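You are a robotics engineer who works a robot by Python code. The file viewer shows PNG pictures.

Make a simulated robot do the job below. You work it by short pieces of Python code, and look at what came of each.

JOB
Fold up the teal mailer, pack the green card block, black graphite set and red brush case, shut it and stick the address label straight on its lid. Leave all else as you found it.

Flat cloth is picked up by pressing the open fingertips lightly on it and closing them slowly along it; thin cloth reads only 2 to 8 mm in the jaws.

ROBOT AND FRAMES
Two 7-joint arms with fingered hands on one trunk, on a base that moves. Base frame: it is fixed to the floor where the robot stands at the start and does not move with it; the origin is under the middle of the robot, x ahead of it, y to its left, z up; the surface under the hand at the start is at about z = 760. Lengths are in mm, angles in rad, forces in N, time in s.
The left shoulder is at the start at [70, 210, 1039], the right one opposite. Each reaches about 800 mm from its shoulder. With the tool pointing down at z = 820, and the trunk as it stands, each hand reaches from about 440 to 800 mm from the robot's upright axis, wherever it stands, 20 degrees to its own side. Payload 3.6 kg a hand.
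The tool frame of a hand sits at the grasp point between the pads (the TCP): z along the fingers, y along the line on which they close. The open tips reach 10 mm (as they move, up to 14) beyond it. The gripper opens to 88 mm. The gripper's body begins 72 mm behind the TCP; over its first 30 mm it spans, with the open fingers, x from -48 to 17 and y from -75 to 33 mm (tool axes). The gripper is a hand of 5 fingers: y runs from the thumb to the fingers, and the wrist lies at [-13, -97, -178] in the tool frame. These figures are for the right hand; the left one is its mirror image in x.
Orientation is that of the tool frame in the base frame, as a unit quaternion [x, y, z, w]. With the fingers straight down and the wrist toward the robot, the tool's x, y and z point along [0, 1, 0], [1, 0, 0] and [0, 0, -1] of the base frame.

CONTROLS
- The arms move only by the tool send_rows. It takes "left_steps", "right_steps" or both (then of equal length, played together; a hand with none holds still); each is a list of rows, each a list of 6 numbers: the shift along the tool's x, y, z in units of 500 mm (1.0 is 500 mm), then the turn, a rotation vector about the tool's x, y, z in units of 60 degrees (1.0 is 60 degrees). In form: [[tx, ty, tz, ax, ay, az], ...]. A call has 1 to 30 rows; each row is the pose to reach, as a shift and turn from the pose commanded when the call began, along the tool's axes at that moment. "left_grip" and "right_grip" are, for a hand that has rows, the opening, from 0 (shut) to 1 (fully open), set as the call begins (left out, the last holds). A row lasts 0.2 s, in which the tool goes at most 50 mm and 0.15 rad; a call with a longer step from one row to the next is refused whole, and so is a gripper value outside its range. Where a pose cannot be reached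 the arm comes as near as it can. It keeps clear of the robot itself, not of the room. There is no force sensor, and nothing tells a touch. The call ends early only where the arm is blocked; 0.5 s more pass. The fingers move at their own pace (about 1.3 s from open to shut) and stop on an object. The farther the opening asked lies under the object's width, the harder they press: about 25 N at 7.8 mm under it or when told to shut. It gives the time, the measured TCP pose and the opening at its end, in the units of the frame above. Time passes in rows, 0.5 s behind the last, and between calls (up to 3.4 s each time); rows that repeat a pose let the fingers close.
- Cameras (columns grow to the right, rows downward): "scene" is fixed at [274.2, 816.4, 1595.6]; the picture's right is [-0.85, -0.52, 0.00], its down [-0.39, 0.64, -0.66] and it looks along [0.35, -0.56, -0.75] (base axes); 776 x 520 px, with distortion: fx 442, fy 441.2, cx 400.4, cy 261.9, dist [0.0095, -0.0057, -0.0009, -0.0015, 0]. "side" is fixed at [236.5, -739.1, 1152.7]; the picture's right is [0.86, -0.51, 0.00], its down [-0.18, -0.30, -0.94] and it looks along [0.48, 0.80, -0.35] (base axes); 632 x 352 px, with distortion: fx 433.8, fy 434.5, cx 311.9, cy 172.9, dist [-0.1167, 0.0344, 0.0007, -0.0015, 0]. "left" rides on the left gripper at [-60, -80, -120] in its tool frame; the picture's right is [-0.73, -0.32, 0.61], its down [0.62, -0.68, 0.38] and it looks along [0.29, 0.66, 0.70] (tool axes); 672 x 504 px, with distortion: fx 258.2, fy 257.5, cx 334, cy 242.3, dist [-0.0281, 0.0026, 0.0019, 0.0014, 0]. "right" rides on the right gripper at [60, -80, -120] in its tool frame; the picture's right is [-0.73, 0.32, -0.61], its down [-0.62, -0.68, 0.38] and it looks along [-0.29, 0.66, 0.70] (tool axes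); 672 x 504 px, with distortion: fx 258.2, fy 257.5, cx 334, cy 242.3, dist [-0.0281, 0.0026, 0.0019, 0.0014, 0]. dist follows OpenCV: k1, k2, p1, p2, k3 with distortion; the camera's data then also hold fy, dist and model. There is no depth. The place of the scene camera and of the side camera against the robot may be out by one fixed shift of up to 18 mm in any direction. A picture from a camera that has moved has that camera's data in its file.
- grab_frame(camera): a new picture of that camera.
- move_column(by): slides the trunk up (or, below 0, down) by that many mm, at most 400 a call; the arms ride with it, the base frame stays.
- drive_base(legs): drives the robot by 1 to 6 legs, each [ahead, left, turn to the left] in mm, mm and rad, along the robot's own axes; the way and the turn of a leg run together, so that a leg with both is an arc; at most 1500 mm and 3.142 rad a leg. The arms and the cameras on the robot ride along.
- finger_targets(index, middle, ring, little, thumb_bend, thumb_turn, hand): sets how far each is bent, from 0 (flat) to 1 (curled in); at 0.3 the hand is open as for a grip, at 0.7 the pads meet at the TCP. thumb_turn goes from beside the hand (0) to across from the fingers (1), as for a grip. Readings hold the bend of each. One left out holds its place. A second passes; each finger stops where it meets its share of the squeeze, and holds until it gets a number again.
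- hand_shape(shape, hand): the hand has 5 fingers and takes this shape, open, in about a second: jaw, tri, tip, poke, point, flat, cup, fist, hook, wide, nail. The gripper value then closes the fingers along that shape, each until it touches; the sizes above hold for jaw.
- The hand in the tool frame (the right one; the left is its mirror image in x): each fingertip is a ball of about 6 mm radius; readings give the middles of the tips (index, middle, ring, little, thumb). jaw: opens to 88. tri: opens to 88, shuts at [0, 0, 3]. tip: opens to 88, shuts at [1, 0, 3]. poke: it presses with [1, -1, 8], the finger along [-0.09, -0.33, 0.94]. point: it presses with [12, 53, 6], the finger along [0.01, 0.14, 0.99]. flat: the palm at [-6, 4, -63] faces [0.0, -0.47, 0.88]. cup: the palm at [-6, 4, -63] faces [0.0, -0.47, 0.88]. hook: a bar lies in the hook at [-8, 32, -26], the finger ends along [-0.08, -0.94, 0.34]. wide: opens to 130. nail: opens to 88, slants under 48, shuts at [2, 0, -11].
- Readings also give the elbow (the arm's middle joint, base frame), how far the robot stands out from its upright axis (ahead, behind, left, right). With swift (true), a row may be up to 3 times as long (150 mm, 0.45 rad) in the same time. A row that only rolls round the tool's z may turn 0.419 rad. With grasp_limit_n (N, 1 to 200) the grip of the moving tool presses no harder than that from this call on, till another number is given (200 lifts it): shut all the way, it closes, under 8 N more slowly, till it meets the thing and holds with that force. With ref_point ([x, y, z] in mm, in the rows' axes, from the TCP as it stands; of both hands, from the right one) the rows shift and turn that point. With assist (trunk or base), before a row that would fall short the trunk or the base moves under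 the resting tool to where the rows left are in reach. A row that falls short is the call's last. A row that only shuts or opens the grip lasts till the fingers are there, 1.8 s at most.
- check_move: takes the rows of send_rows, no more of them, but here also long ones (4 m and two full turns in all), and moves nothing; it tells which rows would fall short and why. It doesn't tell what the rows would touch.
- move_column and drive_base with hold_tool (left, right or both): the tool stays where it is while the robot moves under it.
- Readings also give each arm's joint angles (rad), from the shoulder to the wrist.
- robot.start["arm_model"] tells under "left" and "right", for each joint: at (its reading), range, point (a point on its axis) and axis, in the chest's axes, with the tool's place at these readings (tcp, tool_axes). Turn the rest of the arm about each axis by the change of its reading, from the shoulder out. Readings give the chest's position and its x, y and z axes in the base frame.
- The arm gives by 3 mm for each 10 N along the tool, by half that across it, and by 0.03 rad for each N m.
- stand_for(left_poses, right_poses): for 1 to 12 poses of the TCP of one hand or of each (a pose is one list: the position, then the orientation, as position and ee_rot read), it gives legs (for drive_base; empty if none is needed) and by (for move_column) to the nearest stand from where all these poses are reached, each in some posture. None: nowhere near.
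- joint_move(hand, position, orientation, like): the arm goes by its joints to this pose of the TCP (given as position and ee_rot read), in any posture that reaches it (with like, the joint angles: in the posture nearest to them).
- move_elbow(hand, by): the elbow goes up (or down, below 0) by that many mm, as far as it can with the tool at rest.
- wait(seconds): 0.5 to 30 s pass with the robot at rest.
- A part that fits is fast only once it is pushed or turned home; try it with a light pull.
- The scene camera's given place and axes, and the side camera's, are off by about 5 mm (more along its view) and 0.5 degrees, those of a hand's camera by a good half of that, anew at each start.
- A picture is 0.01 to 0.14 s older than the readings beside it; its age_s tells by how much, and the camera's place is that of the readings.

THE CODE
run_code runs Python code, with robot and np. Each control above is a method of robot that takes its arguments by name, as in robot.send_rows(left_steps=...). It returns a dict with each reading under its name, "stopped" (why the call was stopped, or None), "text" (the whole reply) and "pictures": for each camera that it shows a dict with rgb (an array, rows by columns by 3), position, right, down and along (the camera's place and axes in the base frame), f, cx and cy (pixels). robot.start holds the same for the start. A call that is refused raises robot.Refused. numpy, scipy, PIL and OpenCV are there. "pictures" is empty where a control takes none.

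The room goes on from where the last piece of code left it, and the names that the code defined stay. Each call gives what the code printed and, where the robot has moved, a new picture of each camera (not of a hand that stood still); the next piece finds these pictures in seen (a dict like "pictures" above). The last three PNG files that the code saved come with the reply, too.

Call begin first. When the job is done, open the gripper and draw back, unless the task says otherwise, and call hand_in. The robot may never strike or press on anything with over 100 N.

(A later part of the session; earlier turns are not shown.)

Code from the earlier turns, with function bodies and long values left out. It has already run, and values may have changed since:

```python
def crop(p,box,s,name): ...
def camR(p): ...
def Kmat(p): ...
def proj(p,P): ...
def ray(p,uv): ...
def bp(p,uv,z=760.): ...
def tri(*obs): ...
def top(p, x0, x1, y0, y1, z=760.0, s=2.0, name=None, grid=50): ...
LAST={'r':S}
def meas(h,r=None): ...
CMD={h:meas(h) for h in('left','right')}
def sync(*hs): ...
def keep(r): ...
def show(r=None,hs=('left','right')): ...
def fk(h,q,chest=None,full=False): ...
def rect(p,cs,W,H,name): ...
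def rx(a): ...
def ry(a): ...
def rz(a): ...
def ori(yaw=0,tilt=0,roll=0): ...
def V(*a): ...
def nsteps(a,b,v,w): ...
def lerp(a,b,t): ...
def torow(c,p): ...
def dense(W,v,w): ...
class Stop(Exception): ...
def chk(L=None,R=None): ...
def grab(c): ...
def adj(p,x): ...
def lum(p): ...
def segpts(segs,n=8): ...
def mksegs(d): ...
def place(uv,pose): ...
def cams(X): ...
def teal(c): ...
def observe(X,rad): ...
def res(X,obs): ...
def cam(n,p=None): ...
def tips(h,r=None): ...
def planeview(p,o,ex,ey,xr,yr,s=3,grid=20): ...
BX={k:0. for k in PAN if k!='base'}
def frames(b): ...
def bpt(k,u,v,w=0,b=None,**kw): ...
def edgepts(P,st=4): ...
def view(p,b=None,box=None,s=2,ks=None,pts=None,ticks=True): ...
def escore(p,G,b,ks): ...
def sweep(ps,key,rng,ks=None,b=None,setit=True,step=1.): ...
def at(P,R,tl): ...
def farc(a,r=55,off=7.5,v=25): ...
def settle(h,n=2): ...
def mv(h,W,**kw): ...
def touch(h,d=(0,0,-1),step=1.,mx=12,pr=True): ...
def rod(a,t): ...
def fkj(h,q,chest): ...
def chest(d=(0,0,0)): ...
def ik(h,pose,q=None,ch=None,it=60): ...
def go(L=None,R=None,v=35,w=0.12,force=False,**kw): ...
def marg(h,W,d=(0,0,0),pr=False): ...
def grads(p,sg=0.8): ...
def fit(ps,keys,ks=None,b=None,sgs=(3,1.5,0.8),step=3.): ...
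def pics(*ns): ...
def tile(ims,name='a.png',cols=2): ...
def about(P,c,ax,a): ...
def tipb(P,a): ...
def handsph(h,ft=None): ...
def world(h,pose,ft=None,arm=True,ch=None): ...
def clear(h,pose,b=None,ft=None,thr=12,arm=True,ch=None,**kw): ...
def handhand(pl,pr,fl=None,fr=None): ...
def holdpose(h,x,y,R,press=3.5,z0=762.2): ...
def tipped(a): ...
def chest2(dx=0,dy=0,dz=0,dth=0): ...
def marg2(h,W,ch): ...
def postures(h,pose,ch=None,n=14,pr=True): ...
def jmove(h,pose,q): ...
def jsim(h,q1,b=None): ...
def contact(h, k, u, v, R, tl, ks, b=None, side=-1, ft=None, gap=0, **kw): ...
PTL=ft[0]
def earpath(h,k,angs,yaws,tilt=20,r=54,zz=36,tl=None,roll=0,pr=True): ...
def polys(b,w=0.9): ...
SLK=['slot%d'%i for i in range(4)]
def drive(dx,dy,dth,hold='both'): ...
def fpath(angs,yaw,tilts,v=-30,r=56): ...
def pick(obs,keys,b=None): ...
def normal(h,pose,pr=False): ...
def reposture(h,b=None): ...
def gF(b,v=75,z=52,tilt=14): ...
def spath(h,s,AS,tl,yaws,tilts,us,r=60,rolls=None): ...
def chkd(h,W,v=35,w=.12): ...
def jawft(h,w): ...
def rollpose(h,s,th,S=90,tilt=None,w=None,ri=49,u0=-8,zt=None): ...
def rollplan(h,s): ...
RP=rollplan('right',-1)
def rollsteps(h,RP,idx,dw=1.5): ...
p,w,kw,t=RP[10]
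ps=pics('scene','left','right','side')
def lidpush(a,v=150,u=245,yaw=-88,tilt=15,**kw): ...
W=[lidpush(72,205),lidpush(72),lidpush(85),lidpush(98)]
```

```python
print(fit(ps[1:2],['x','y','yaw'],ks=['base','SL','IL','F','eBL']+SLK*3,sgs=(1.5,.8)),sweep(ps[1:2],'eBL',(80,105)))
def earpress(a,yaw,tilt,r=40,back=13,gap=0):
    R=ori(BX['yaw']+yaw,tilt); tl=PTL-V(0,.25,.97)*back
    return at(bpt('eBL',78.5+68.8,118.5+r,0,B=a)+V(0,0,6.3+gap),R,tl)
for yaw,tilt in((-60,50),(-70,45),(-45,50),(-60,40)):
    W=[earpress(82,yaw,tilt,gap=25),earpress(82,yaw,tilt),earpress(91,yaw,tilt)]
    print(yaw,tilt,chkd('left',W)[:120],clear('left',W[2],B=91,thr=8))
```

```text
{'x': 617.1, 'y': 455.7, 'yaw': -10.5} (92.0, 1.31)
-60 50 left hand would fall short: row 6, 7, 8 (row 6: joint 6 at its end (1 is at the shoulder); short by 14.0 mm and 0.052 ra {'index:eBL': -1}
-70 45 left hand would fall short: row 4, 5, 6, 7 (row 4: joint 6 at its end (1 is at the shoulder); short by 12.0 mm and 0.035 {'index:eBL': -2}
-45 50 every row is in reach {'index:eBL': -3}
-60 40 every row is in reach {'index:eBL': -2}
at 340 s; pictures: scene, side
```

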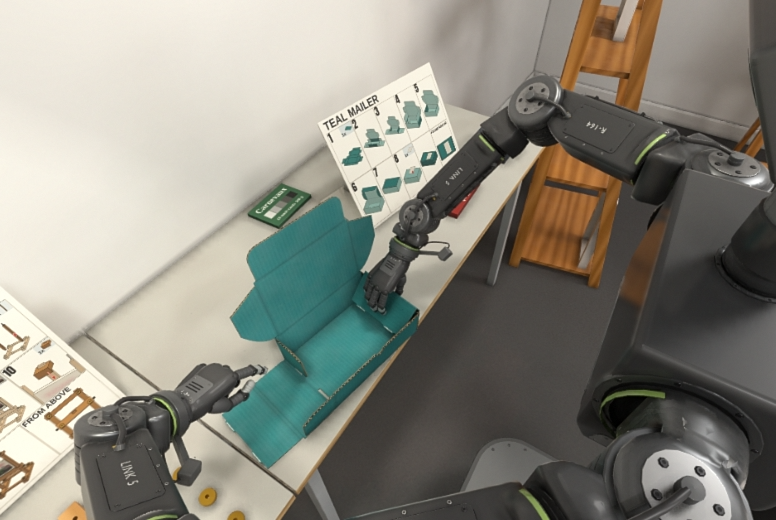

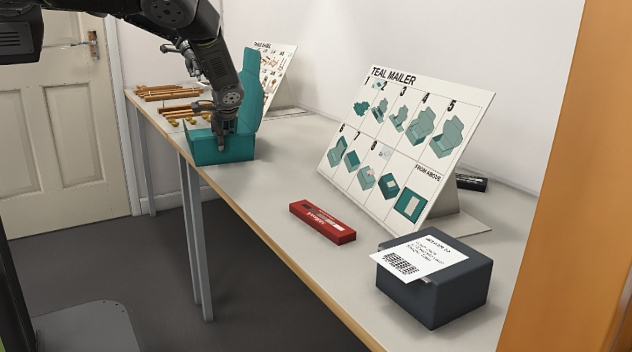

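```python
W=[earpress(82,-45,52,gap=25),earpress(82,-45,52,gap=2)]+[earpress(a,-45,52,gap=1) for a in(85,88,91,93)]
go(L=W[:1]); go(L=W[1:],v=4,quiet=False)
ps=pics('scene','left','right','side'); print(fit(ps[:3],['x','y','yaw'],ks=['base','SL','IL','F','SR']+SLK*3,sgs=(1.5,.8)),sweep(ps[:2],'B',(70,100),ks=['lid','dR','dL'],step=.5),sweep(ps[1:2],'eBL',(60,105)))
view(ps[1],BX,(250,50,650,400),2).save('a.png')
```

```text
left [671.4 588.2 787.6] err [ 0.7 -0.5 -0.7] [-0.1 -0.1 -0.2] w 0.0 q [ 0.77  0.52 -1.45  0.7   0.34  0.96  0.67] elb [ 351.  782. 1018.]
t 344.7 stopped None base [85.0, 442.2, 0.012] chest [89.2, 441.9, 1216.0]
{'x': 614.2, 'y': 450.3, 'yaw': -10.5} (86.0, 1.51) (71.0, 1.08)
at 345 s; pictures: scene, left, side, a.png
```

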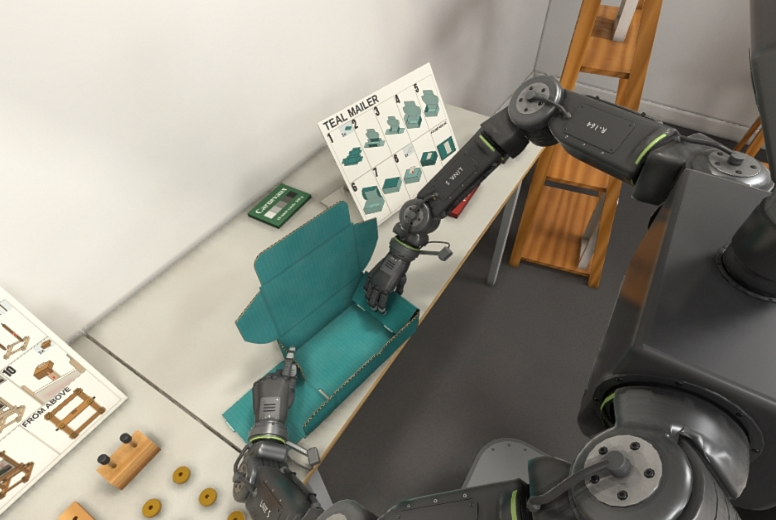

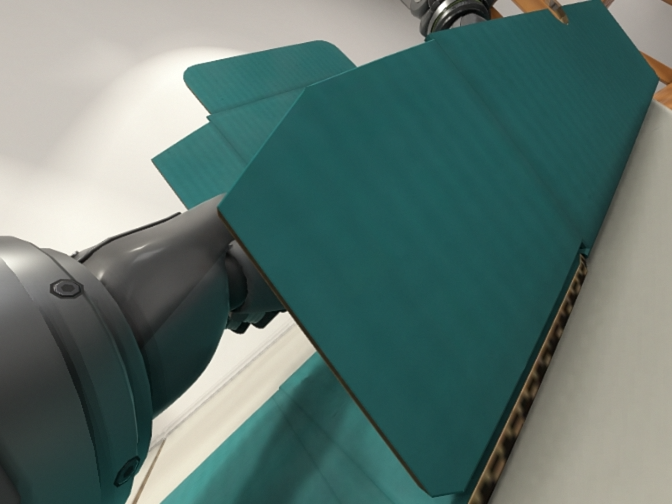

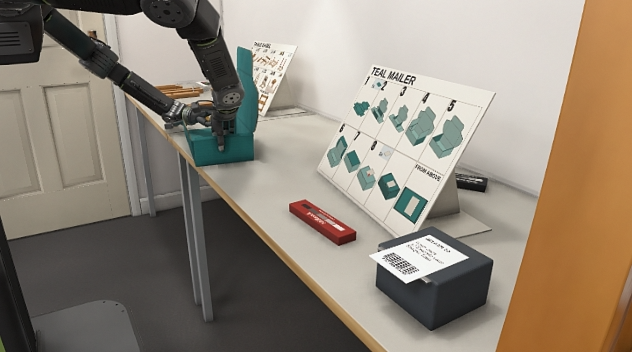

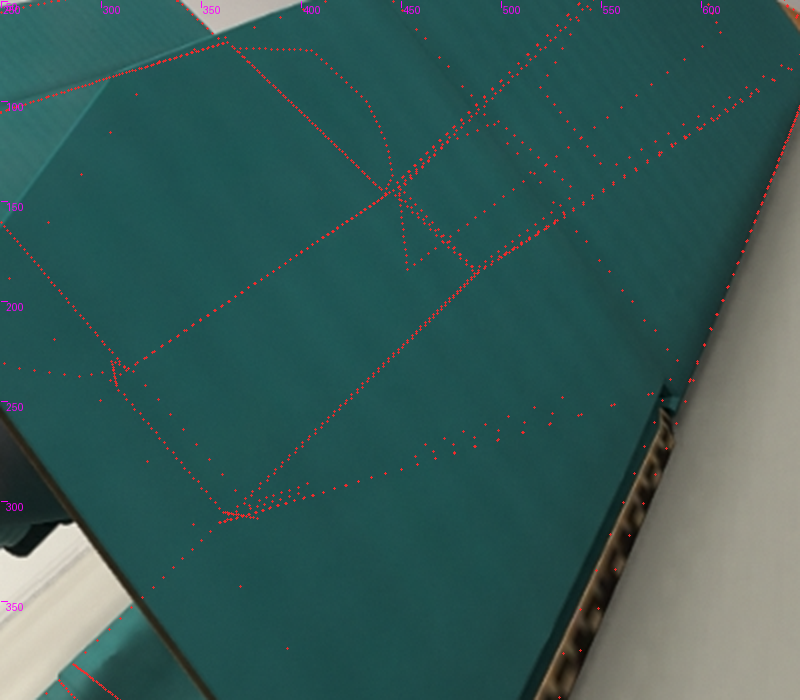

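```python
BX['eBL']=90
go(L=(CMD['left'][0]+V(-4,1,-3),None),v=3,quiet=False)
ps=pics('scene','left','right','side'); print(sweep(ps[:1],'B',(70,100),ks=['lid','dR','dL'],step=.5))
tile([view(ps[0],None,(230,260,430,440),4),view(ps[2],None,(330,280,530,440),4)])
```

```text
left [668.2 590.2 785.1] err [ 1.5  0.5 -0.2] [-0.1 -0.1 -0.2] w 0.0 q [ 0.76  0.52 -1.45  0.71  0.35  0.97  0.66] elb [ 348.  782. 1013.]
t 345.7 stopped None base [85.0, 442.2, 0.012] chest [89.3, 441.9, 1215.9]
(89.5, 1.54)
at 346 s; pictures: scene, left, side, a.png
```

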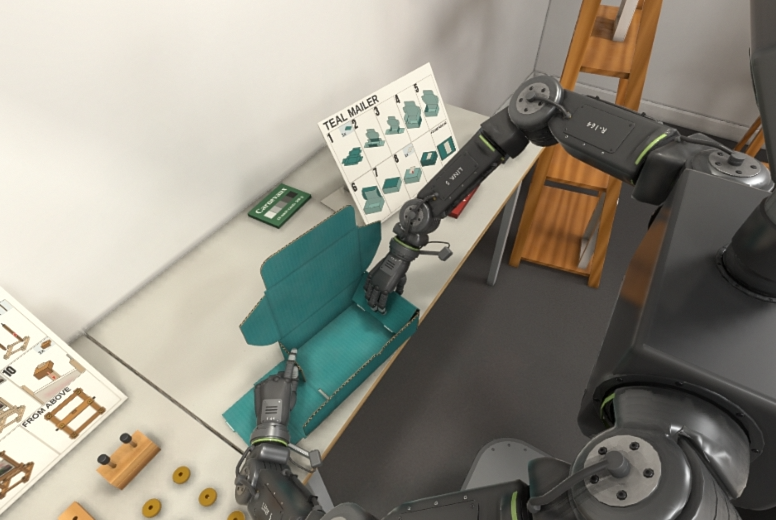

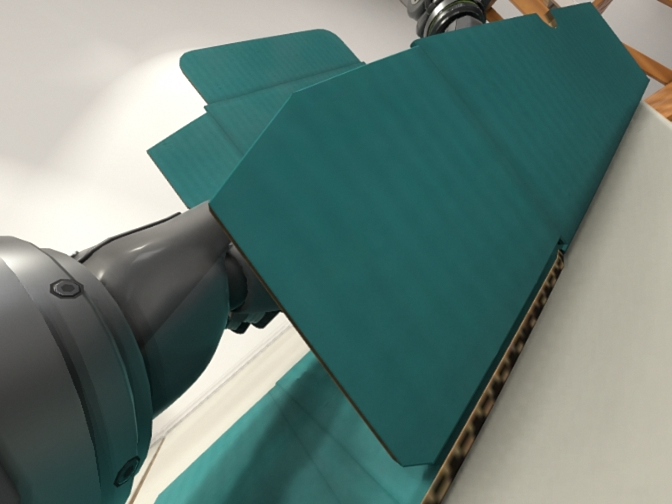

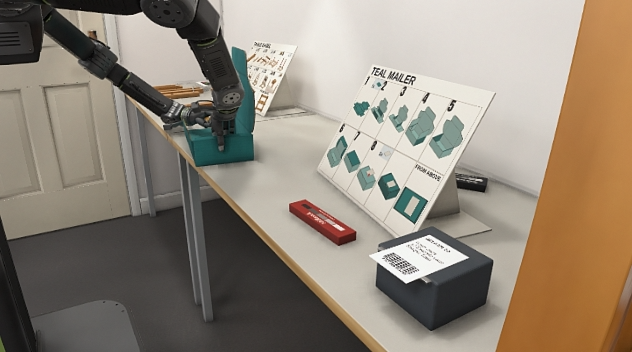

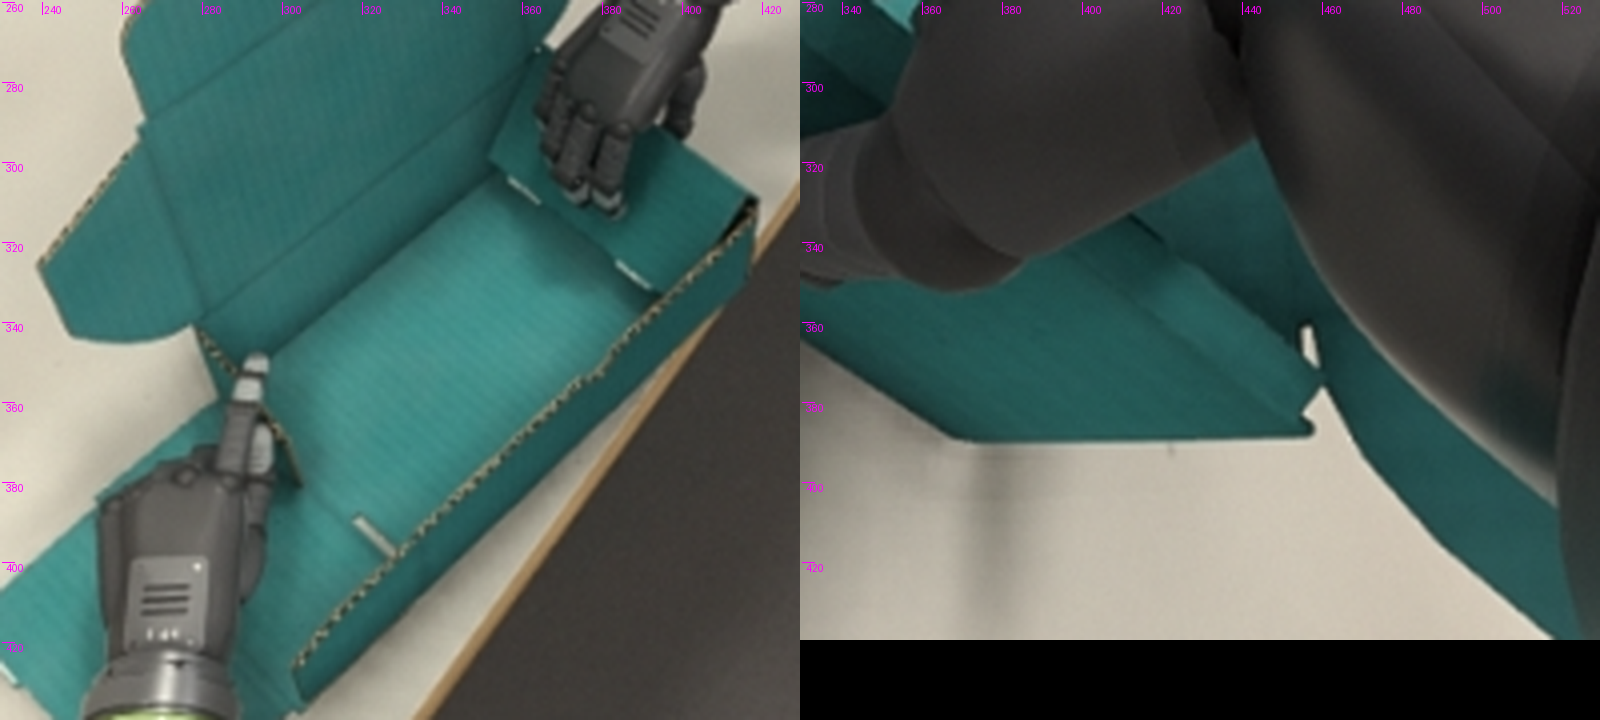

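```python
rollsteps('right',RP,range(11,14),dw=0)
if LAST['r']['right_grip_width']<29:
    rollsteps('right',RP,range(14,16),dw=0)
    go(R=[CMD['right']]*3,rg=0.0,lim=25,quiet=False)
ps=pics('scene','right')
tile([view(ps[0],None,(230,260,430,440),4),view(ps[1],None,(170,130,370,310),4)])
```

```text
11 38 37.9 [ 1.1  0.8 -1.7] [0.53, 0.52, 0.52, 0.53, 0.51, 1.0]
12 30 27.2 [ 0.  -0.2 -0.2] [0.58, 0.58, 0.59, 0.61, 0.58, 1.0]
13 22 17.9 [-0.7  0.4 -0.5] [0.64, 0.63, 0.61, 0.66, 0.62, 1.0]
14 14 15.0 [-0.1  0.8 -1. ] [0.65, 0.64, 0.64, 0.64, 0.64, 1.0]
15 9 11.0 [ 1.3  0.2 -0.6] [0.67, 0.67, 0.67, 0.68, 0.66, 1.0]
right [585.5 335.  788.4] err [ 0.9  0.1 -0.5] [ 0.1 -0.   0.3] w 8.2 q [ 1.54  0.51 -2.4   1.44 -0.4   0.32  1.69] elb [ 434.  104. 1185.]
t 352.4 stopped None base [85.0, 442.2, 0.012] chest [88.6, 441.3, 1215.5]
at 352 s; pictures: scene, right, side, a.png
```

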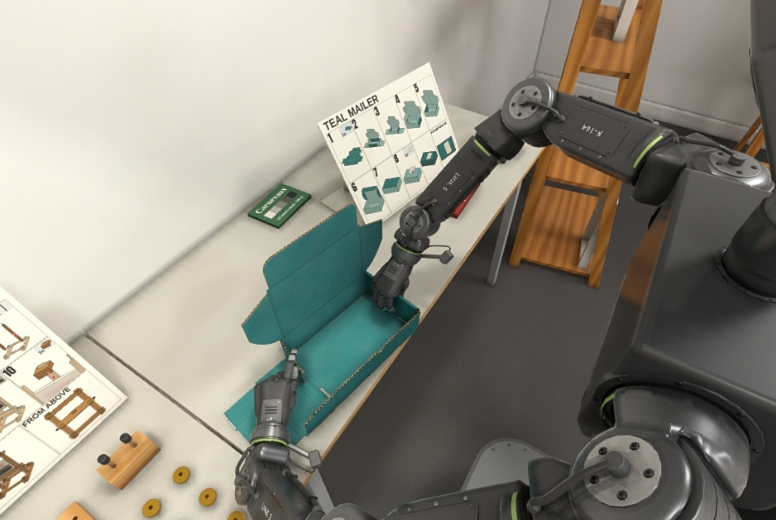

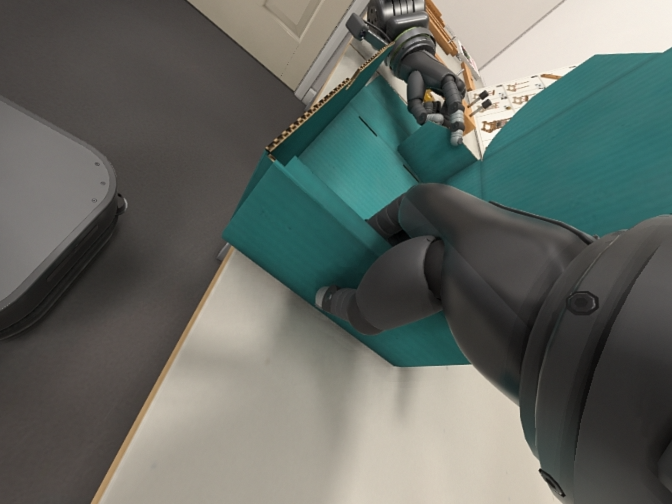

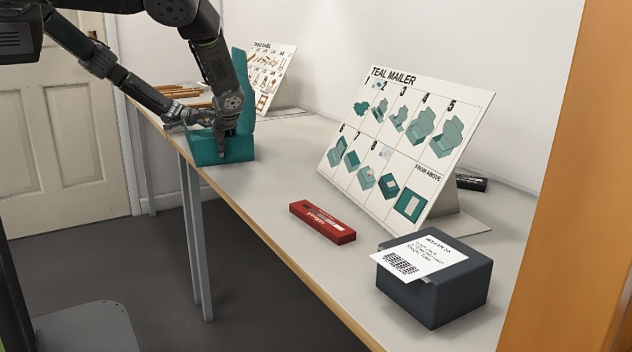

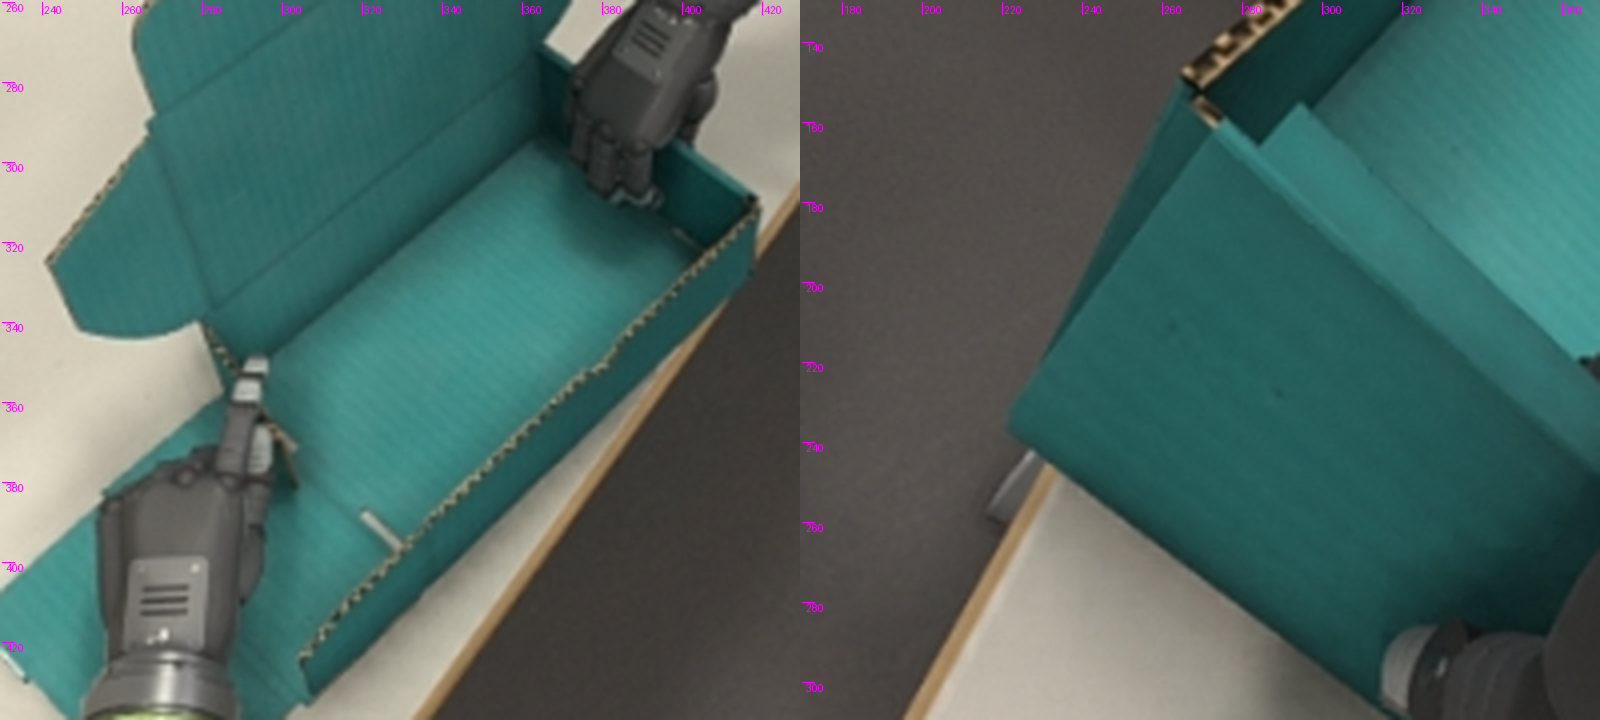

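```python
go(L=(CMD['left'][0]+V(0,0,25),None),v=8)
go(L=[(CMD['left'][0]+V(-20,10,60),None),(V(590,560,900),ori(-70,15))])
go(R=[CMD['right']]*2,rg=0.2); go(R=[CMD['right']]*2,rg=0.45)
go(R=(CMD['right'][0]+V(0,0,85),None),v=15)
BX.update(SR=90,TR=90,IR=90,eBR=90,eFR=90)
ps=pics('scene','left','right'); print(fit(ps,['x','y','yaw'],ks=['base','SL','IL','F','SR','IR']+SLK[::2]*3,sgs=(1.5,.8)),sweep(ps,'B',(70,100),ks=['lid','dR','dL'],step=.5),sweep(ps,'F',(70,100),ks=['F','eFL'],step=.5),sweep(ps,'eBL',(60,105)))
tile([view(ps[1],None,(330,60,530,240),4),view(ps[0],BX,(220,250,430,470),3.3)])
```

```text
{'x': 623.5, 'y': 444.9, 'yaw': -14.9} (88.5, 1.5) (86.0, 1.29) (89.0, 1.3)
at 361 s; pictures: scene, right, left, side, a.png
```

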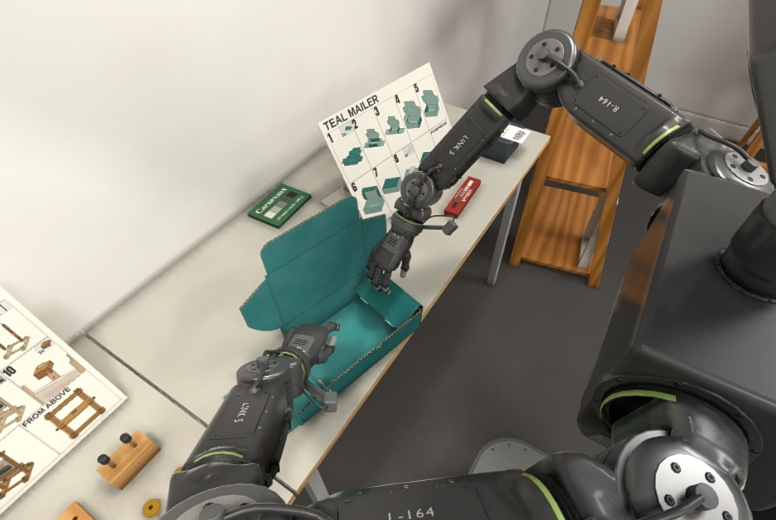

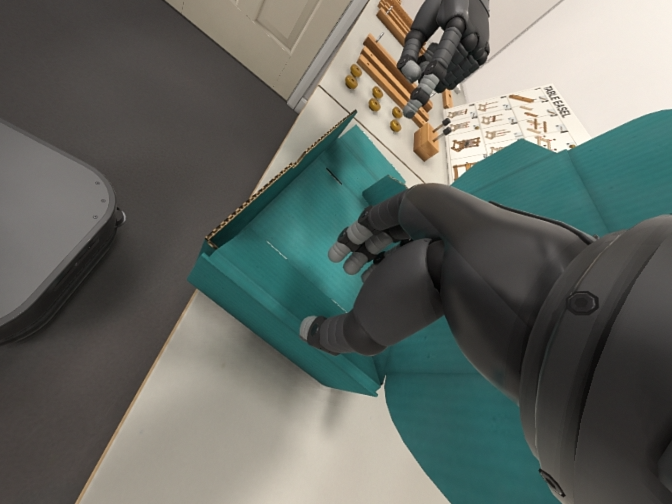

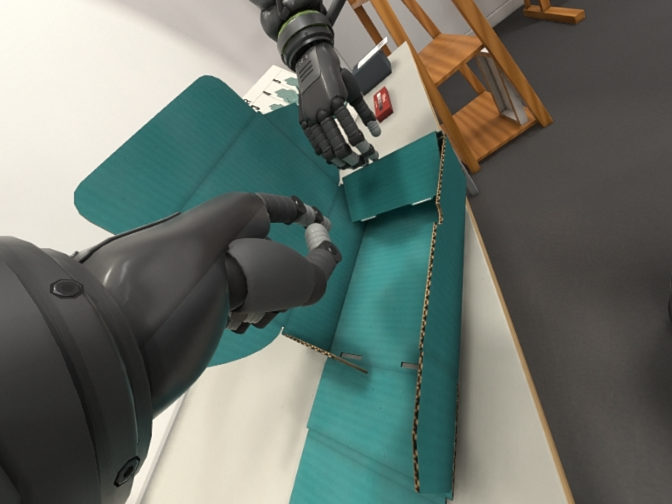

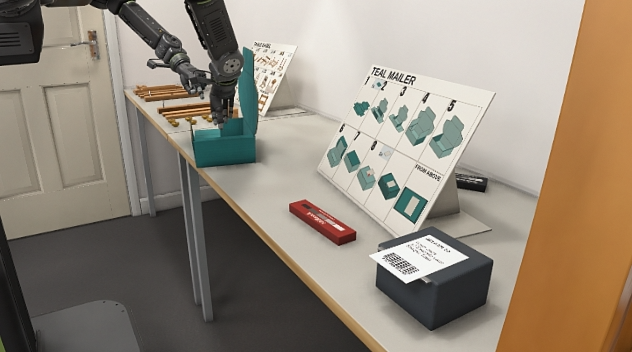

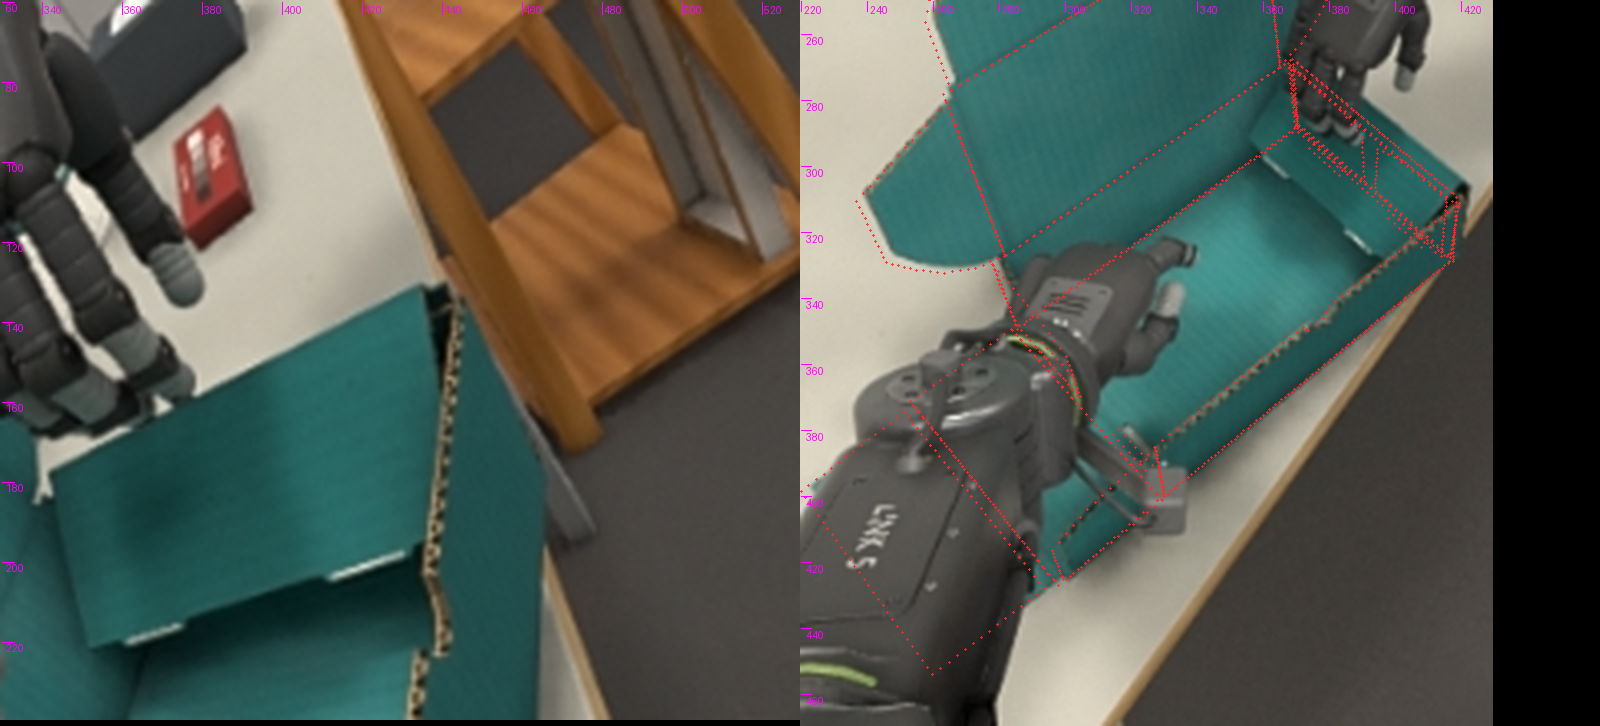

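```python
go(L=(V(590,600,900),ori(-80,15)),R=(V(560,260,900),ori(65,10)))
BX.update(SR=83,TR=66,IR=66)
ps=pics('scene','left','right'); print(fit(ps,['x','y','yaw'],ks=['base','SL','IL','F','eFL','B','lid','dL','dR']+SLK[::2]*3,sgs=(3,1.5,.8)))
print(fit(ps,['SR','IR'],ks=['SR','IR'],sgs=(2,.8)),fit(ps,['B','F'],ks=['B','lid','dL','dR','F','eFL','eBL'],sgs=(1.5,.8)))
tile([view(ps[1],BX,(290,60,560,400),2.4),view(ps[2],BX,(100,80,440,420),2.4)])
```

```text
{'x': 622.3, 'y': 441.1, 'yaw': -14.7}
{'SR': 81.7, 'IR': 67.3} {'B': 87.4, 'F': 85.8}
at 363 s; pictures: scene, right, left, side, a.png
```

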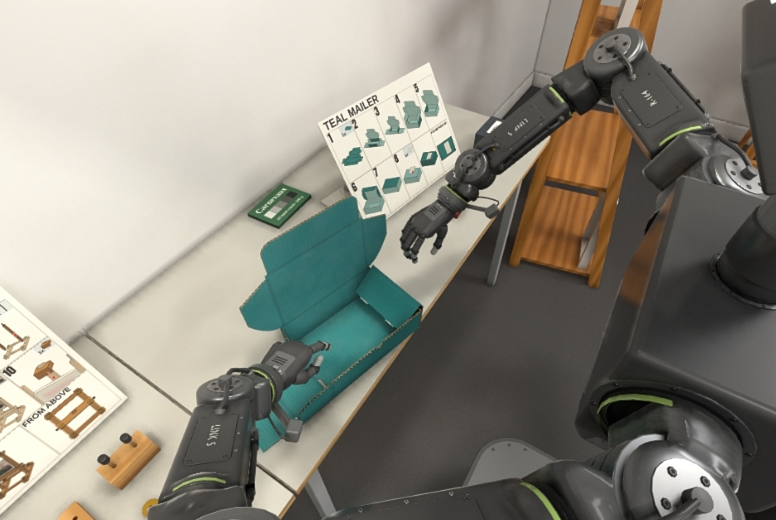

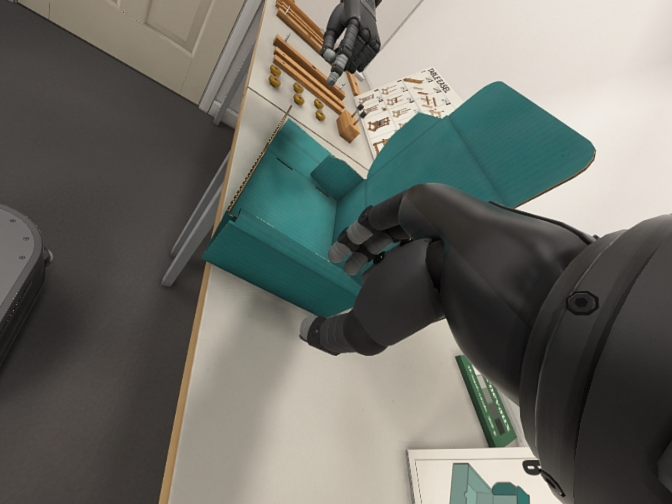

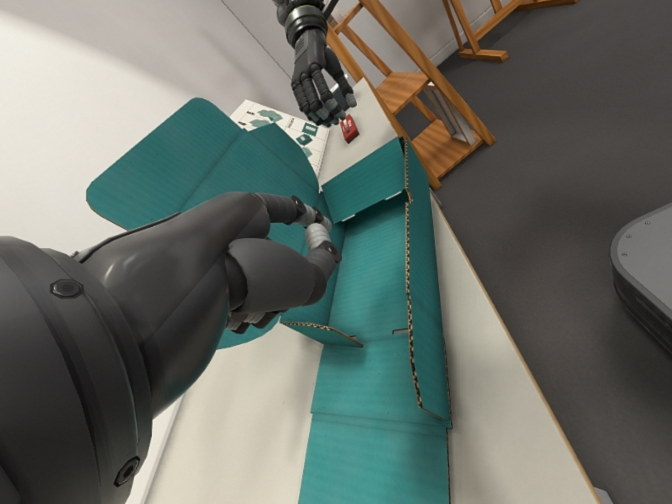

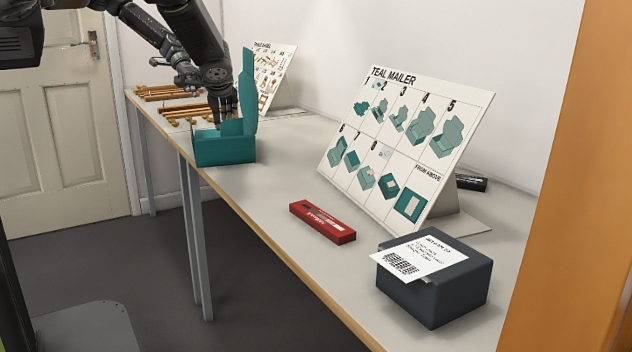

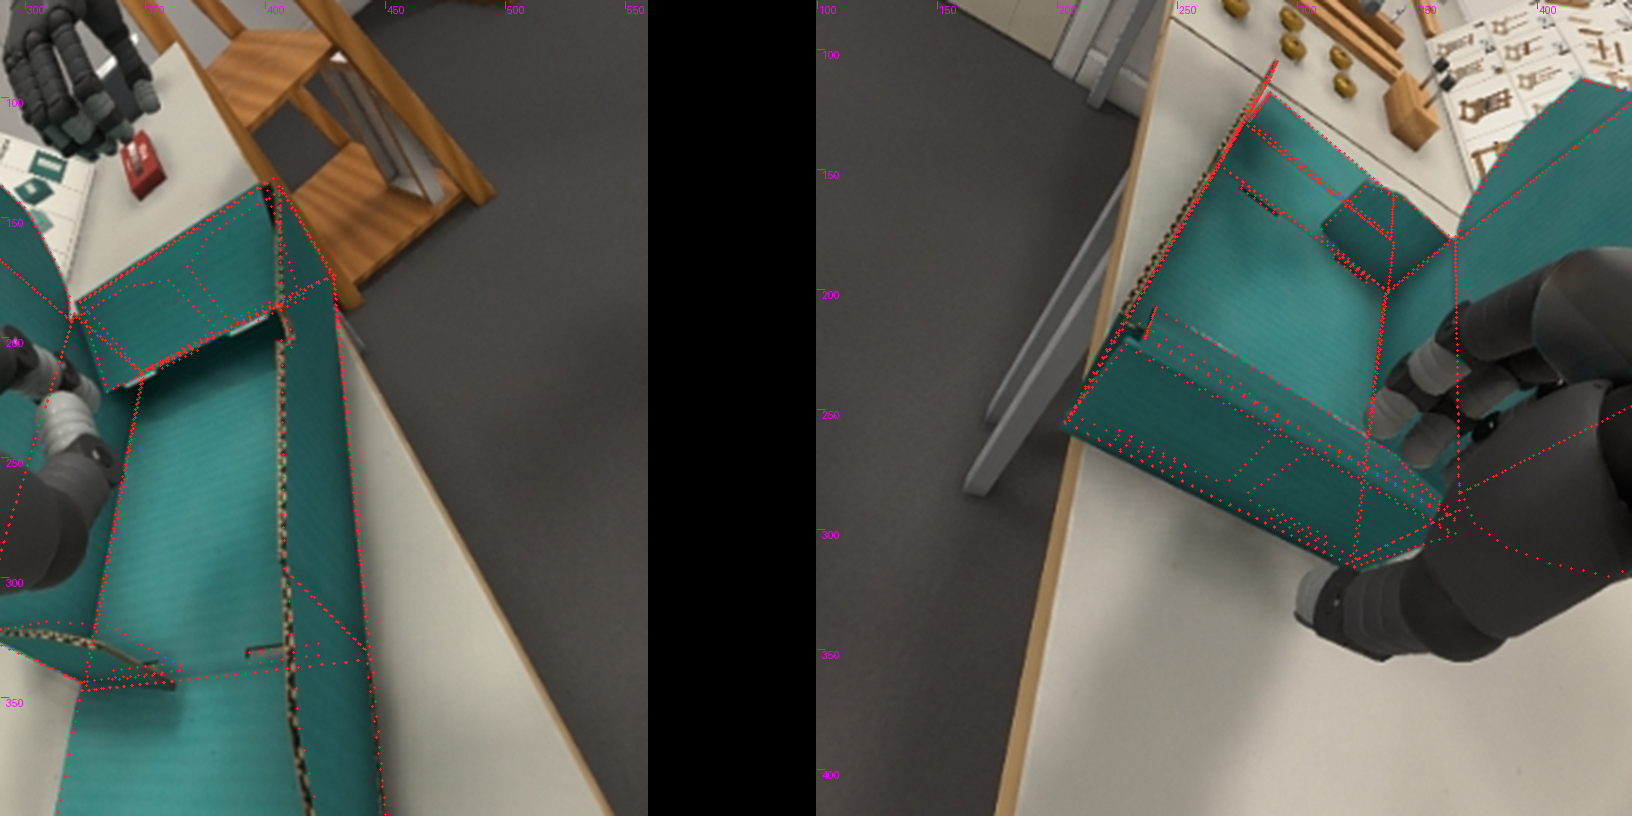

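```python
BX.update(eBL=83)
c=bpt('base',0,25); LV=(V(c[0],c[1],830),ori(BX['yaw']-75,5))
RP=rollplan('right',-1)
p,w,kw,t=rollpose('right',-1,118,S=80,zt=55); print(w,t)
print(clear('left',LV,thr=15),handhand(LV,p,fr=jawft('right',w)))
go(L=[(LV[0]+V(0,0,50),LV[1]),LV],R=[(p[0]+V(0,0,50),p[1])],rg=(w+4)/88)
go(R=p,v=10)
go(R=RP[10][0],rg=46/88,v=5)
rollsteps('right',RP,range(11,14),dw=0)
if LAST['r']['right_grip_width']<29:
    rollsteps('right',RP,range(14,16),dw=0)
    go(R=[CMD['right']]*3,rg=0.0,lim=25,quiet=False)
ps=pics('left','right'); c=proj(ps[0],bpt('base',0,-115,20)).astype(int)
tile([view(ps[0],None,(c[0]-100,c[1]-90,c[0]+100,c[1]+90),4),view(ps[1],None,(170,130,370,310),4)])
```

```text
38.38584754167137 15.49451766412501
{} (38, 'index', 'middle')
11 38 24.5 [-0.4  1.1 -0.1] [0.63, 0.6, 0.6, 0.6, 0.62, 1.0]
12 30 28.8 [0.1 0.2 0.6] [0.55, 0.56, 0.55, 0.56, 0.57, 1.0]
13 22 18.3 [ 0.8  0.5 -0.6] [0.65, 0.64, 0.63, 0.64, 0.65, 1.0]
14 14 13.6 [0.8 0.3 1.6] [0.66, 0.65, 0.66, 0.67, 0.65, 1.0]
15 9 9.2 [1.6 0.7 1. ] [0.67, 0.66, 0.67, 0.68, 0.67, 1.0]
right [585.6 328.3 789. ] err [ 1.  -0.5  0.1] [ 0.2 -0.2  0.2] w 7.2 q [ 1.61  0.52 -2.47  1.52 -0.32  0.24  1.71] elb [ 436.  101. 1193.]
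t 373.7 stopped None base [85.0, 442.2, 0.012] chest [88.7, 441.4, 1203.6]
at 374 s; pictures: scene, right, left, side, a.png
```

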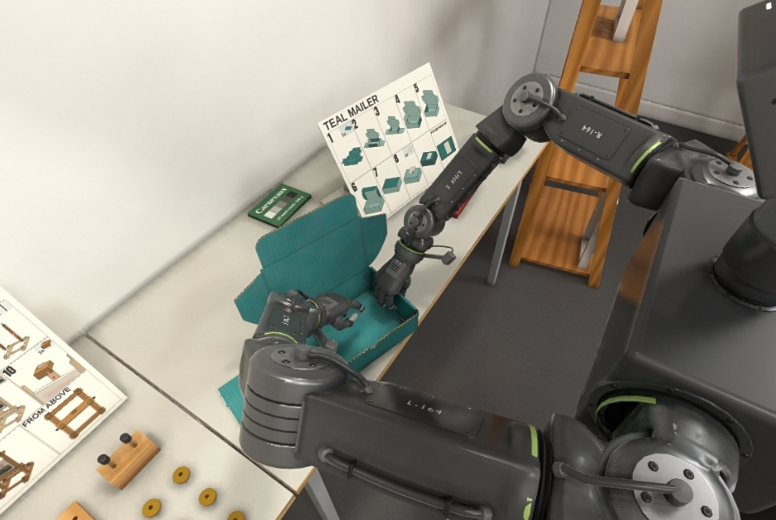

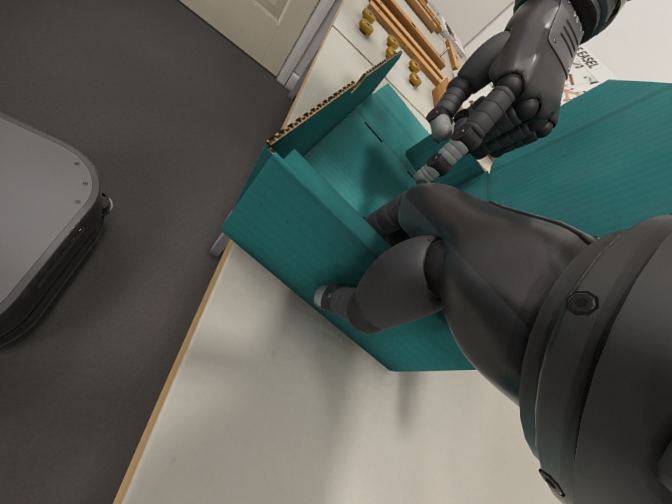

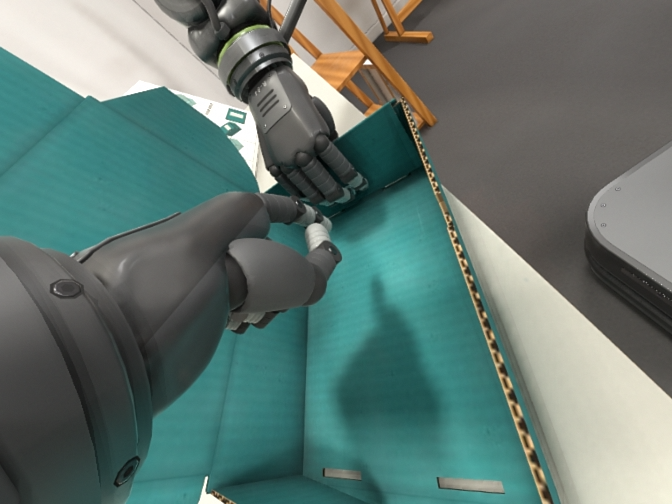

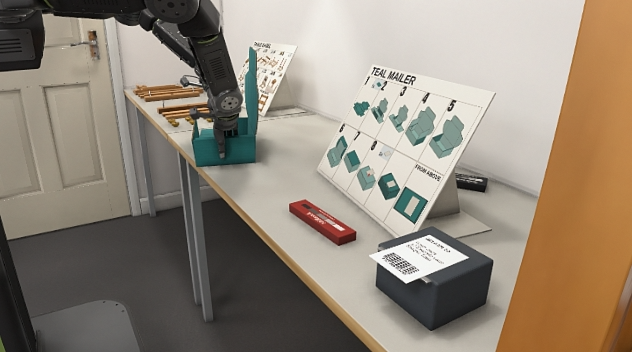

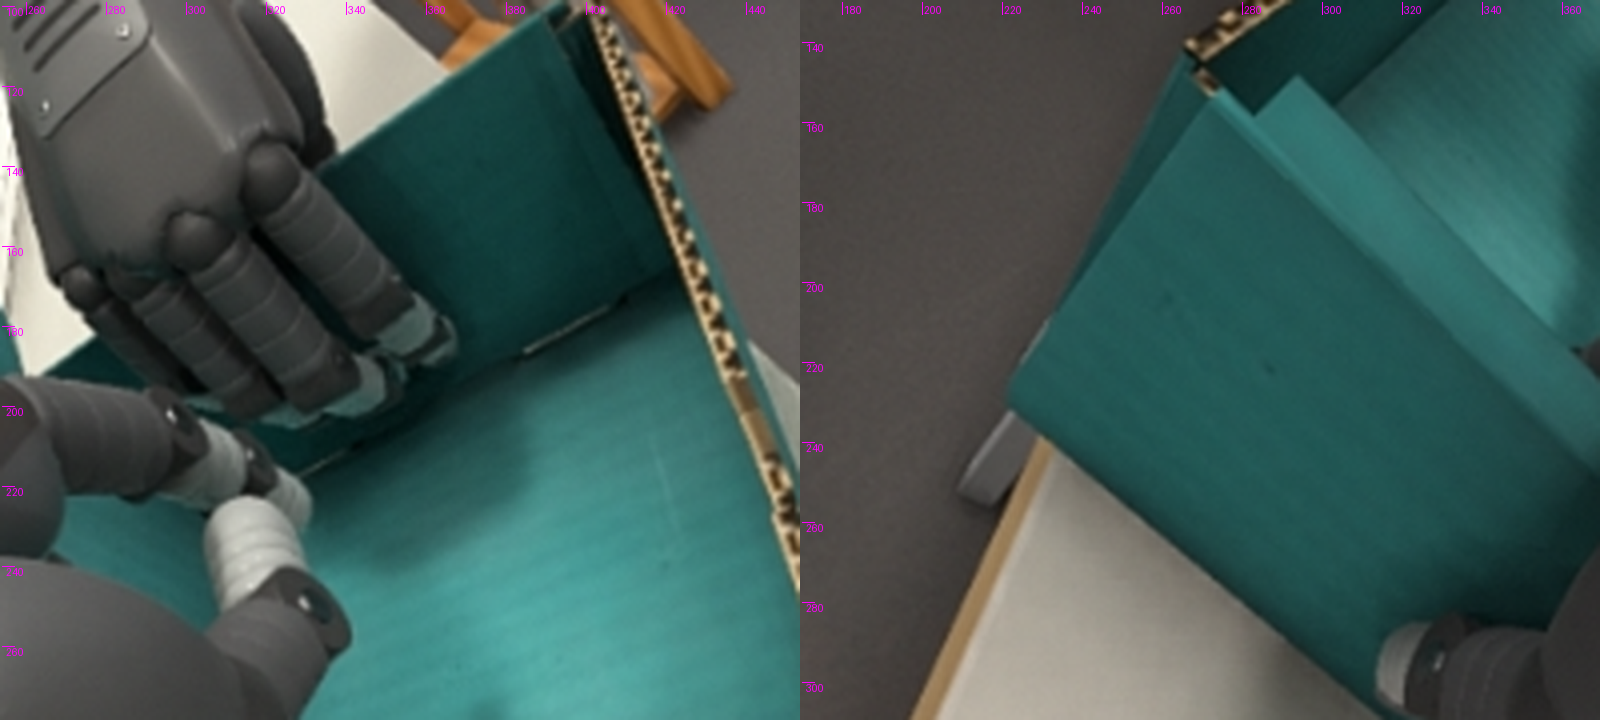

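```python
ims=[view(ps[0],None,(310,140,430,230),6)]
for i in range(2):
    go(R=(CMD['right'][0]+V(0,0,-3.5),None),v=2,quiet=False)
    ps=pics('left','right'); ims.append(view(ps[0],None,(310,140,430,230),6))
ims.append(view(ps[1],None,(200,130,380,265),4))
tile(ims)
```

```text
right [585.4 328.5 788.5] err [ 0.8 -0.3  3.1] [ 0.1 -0.3  0.1] w 7.2 q [ 1.61  0.52 -2.47  1.51 -0.32  0.24  1.71] elb [ 433.  101. 1192.]
t 374.5 stopped None base [85.1, 442.2, 0.012] chest [87.9, 441.2, 1203.7]
right [585.  329.2 787.9] err [0.4 0.4 6. ] [ 0.2 -0.3 -0. ] w 7.3 q [ 1.61  0.52 -2.47  1.51 -0.32  0.24  1.71] elb [ 434.  103. 1188.]
t 375.1 stopped None base [85.0, 442.2, 0.012] chest [87.2, 442.3, 1203.8]
at 375 s; pictures: scene, side, a.png
```

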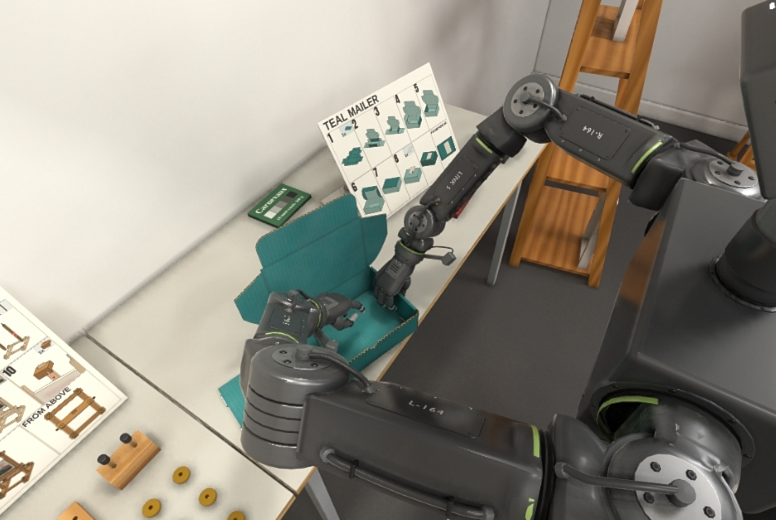

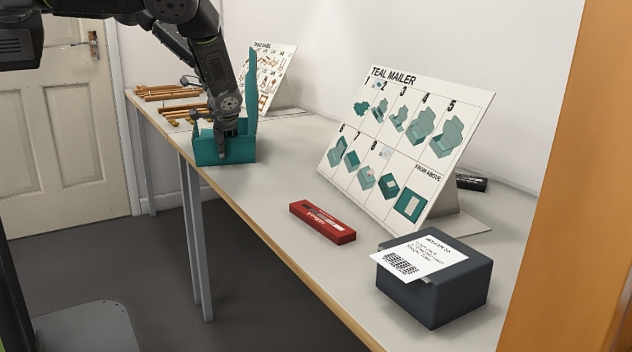

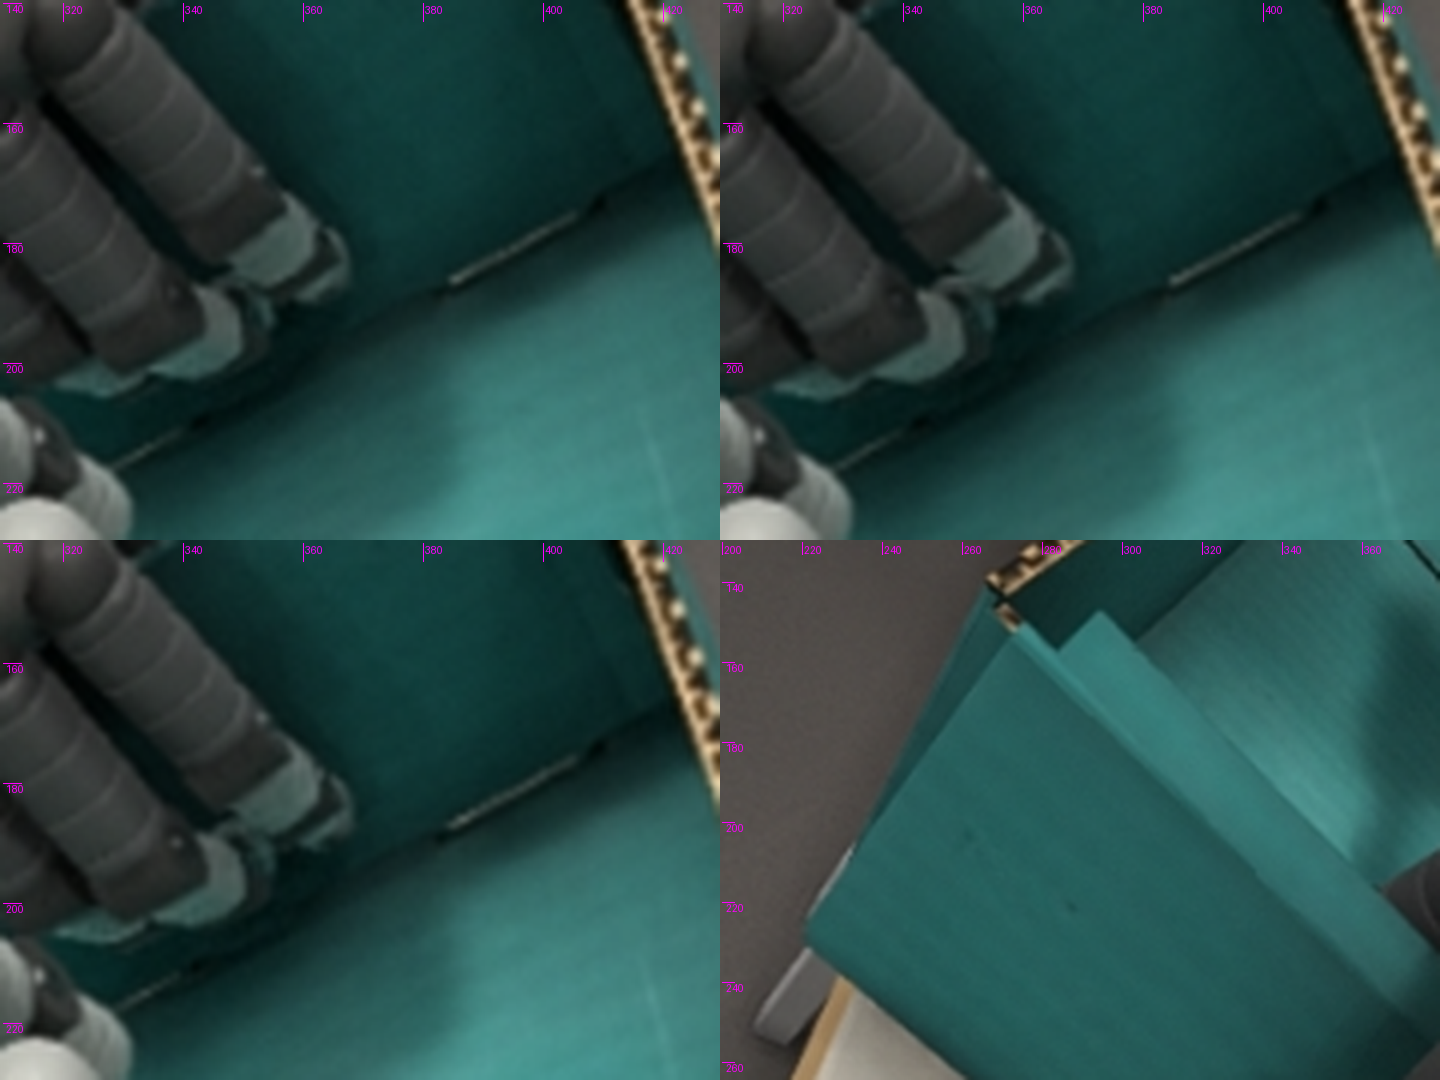

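```python
ims=[]
go(R=[(CMD['right'][0]+V(0,0,4),None)]*3,rg=13/88,quiet=False)
ps=pics('left','right'); ims.append(view(ps[0],None,(310,140,430,230),6)); ims.append(view(ps[1],None,(200,130,380,265),4))
go(R=[(CMD['right'][0]+V(0,0,3),None)]*3,rg=22/88,quiet=False)
ps=pics('left','right'); ims.append(view(ps[0],None,(310,140,430,230),6)); ims.append(view(ps[1],None,(200,130,380,265),4))
tile(ims)
```

```text
right [583.5 330.1 785.5] err [-1.1  1.3 -0.4] [ 0.2 -0.2 -0. ] w 15.0 q [ 1.61  0.52 -2.47  1.52 -0.32  0.23  1.71] elb [ 434.  103. 1188.]
t 376.2 stopped None base [85.0, 442.3, 0.012] chest [89.1, 441.5, 1203.7]
right [583.2 329.5 789.3] err [-1.4  0.7  0.4] [ 0.2 -0.2 -0. ] w 24.1 q [ 1.62  0.52 -2.48  1.52 -0.32  0.23  1.72] elb [ 436.   98. 1195.]
t 377.4 stopped None base [85.0, 442.2, 0.012] chest [89.0, 441.4, 1203.7]
at 378 s; pictures: scene, right, side, a.png
```

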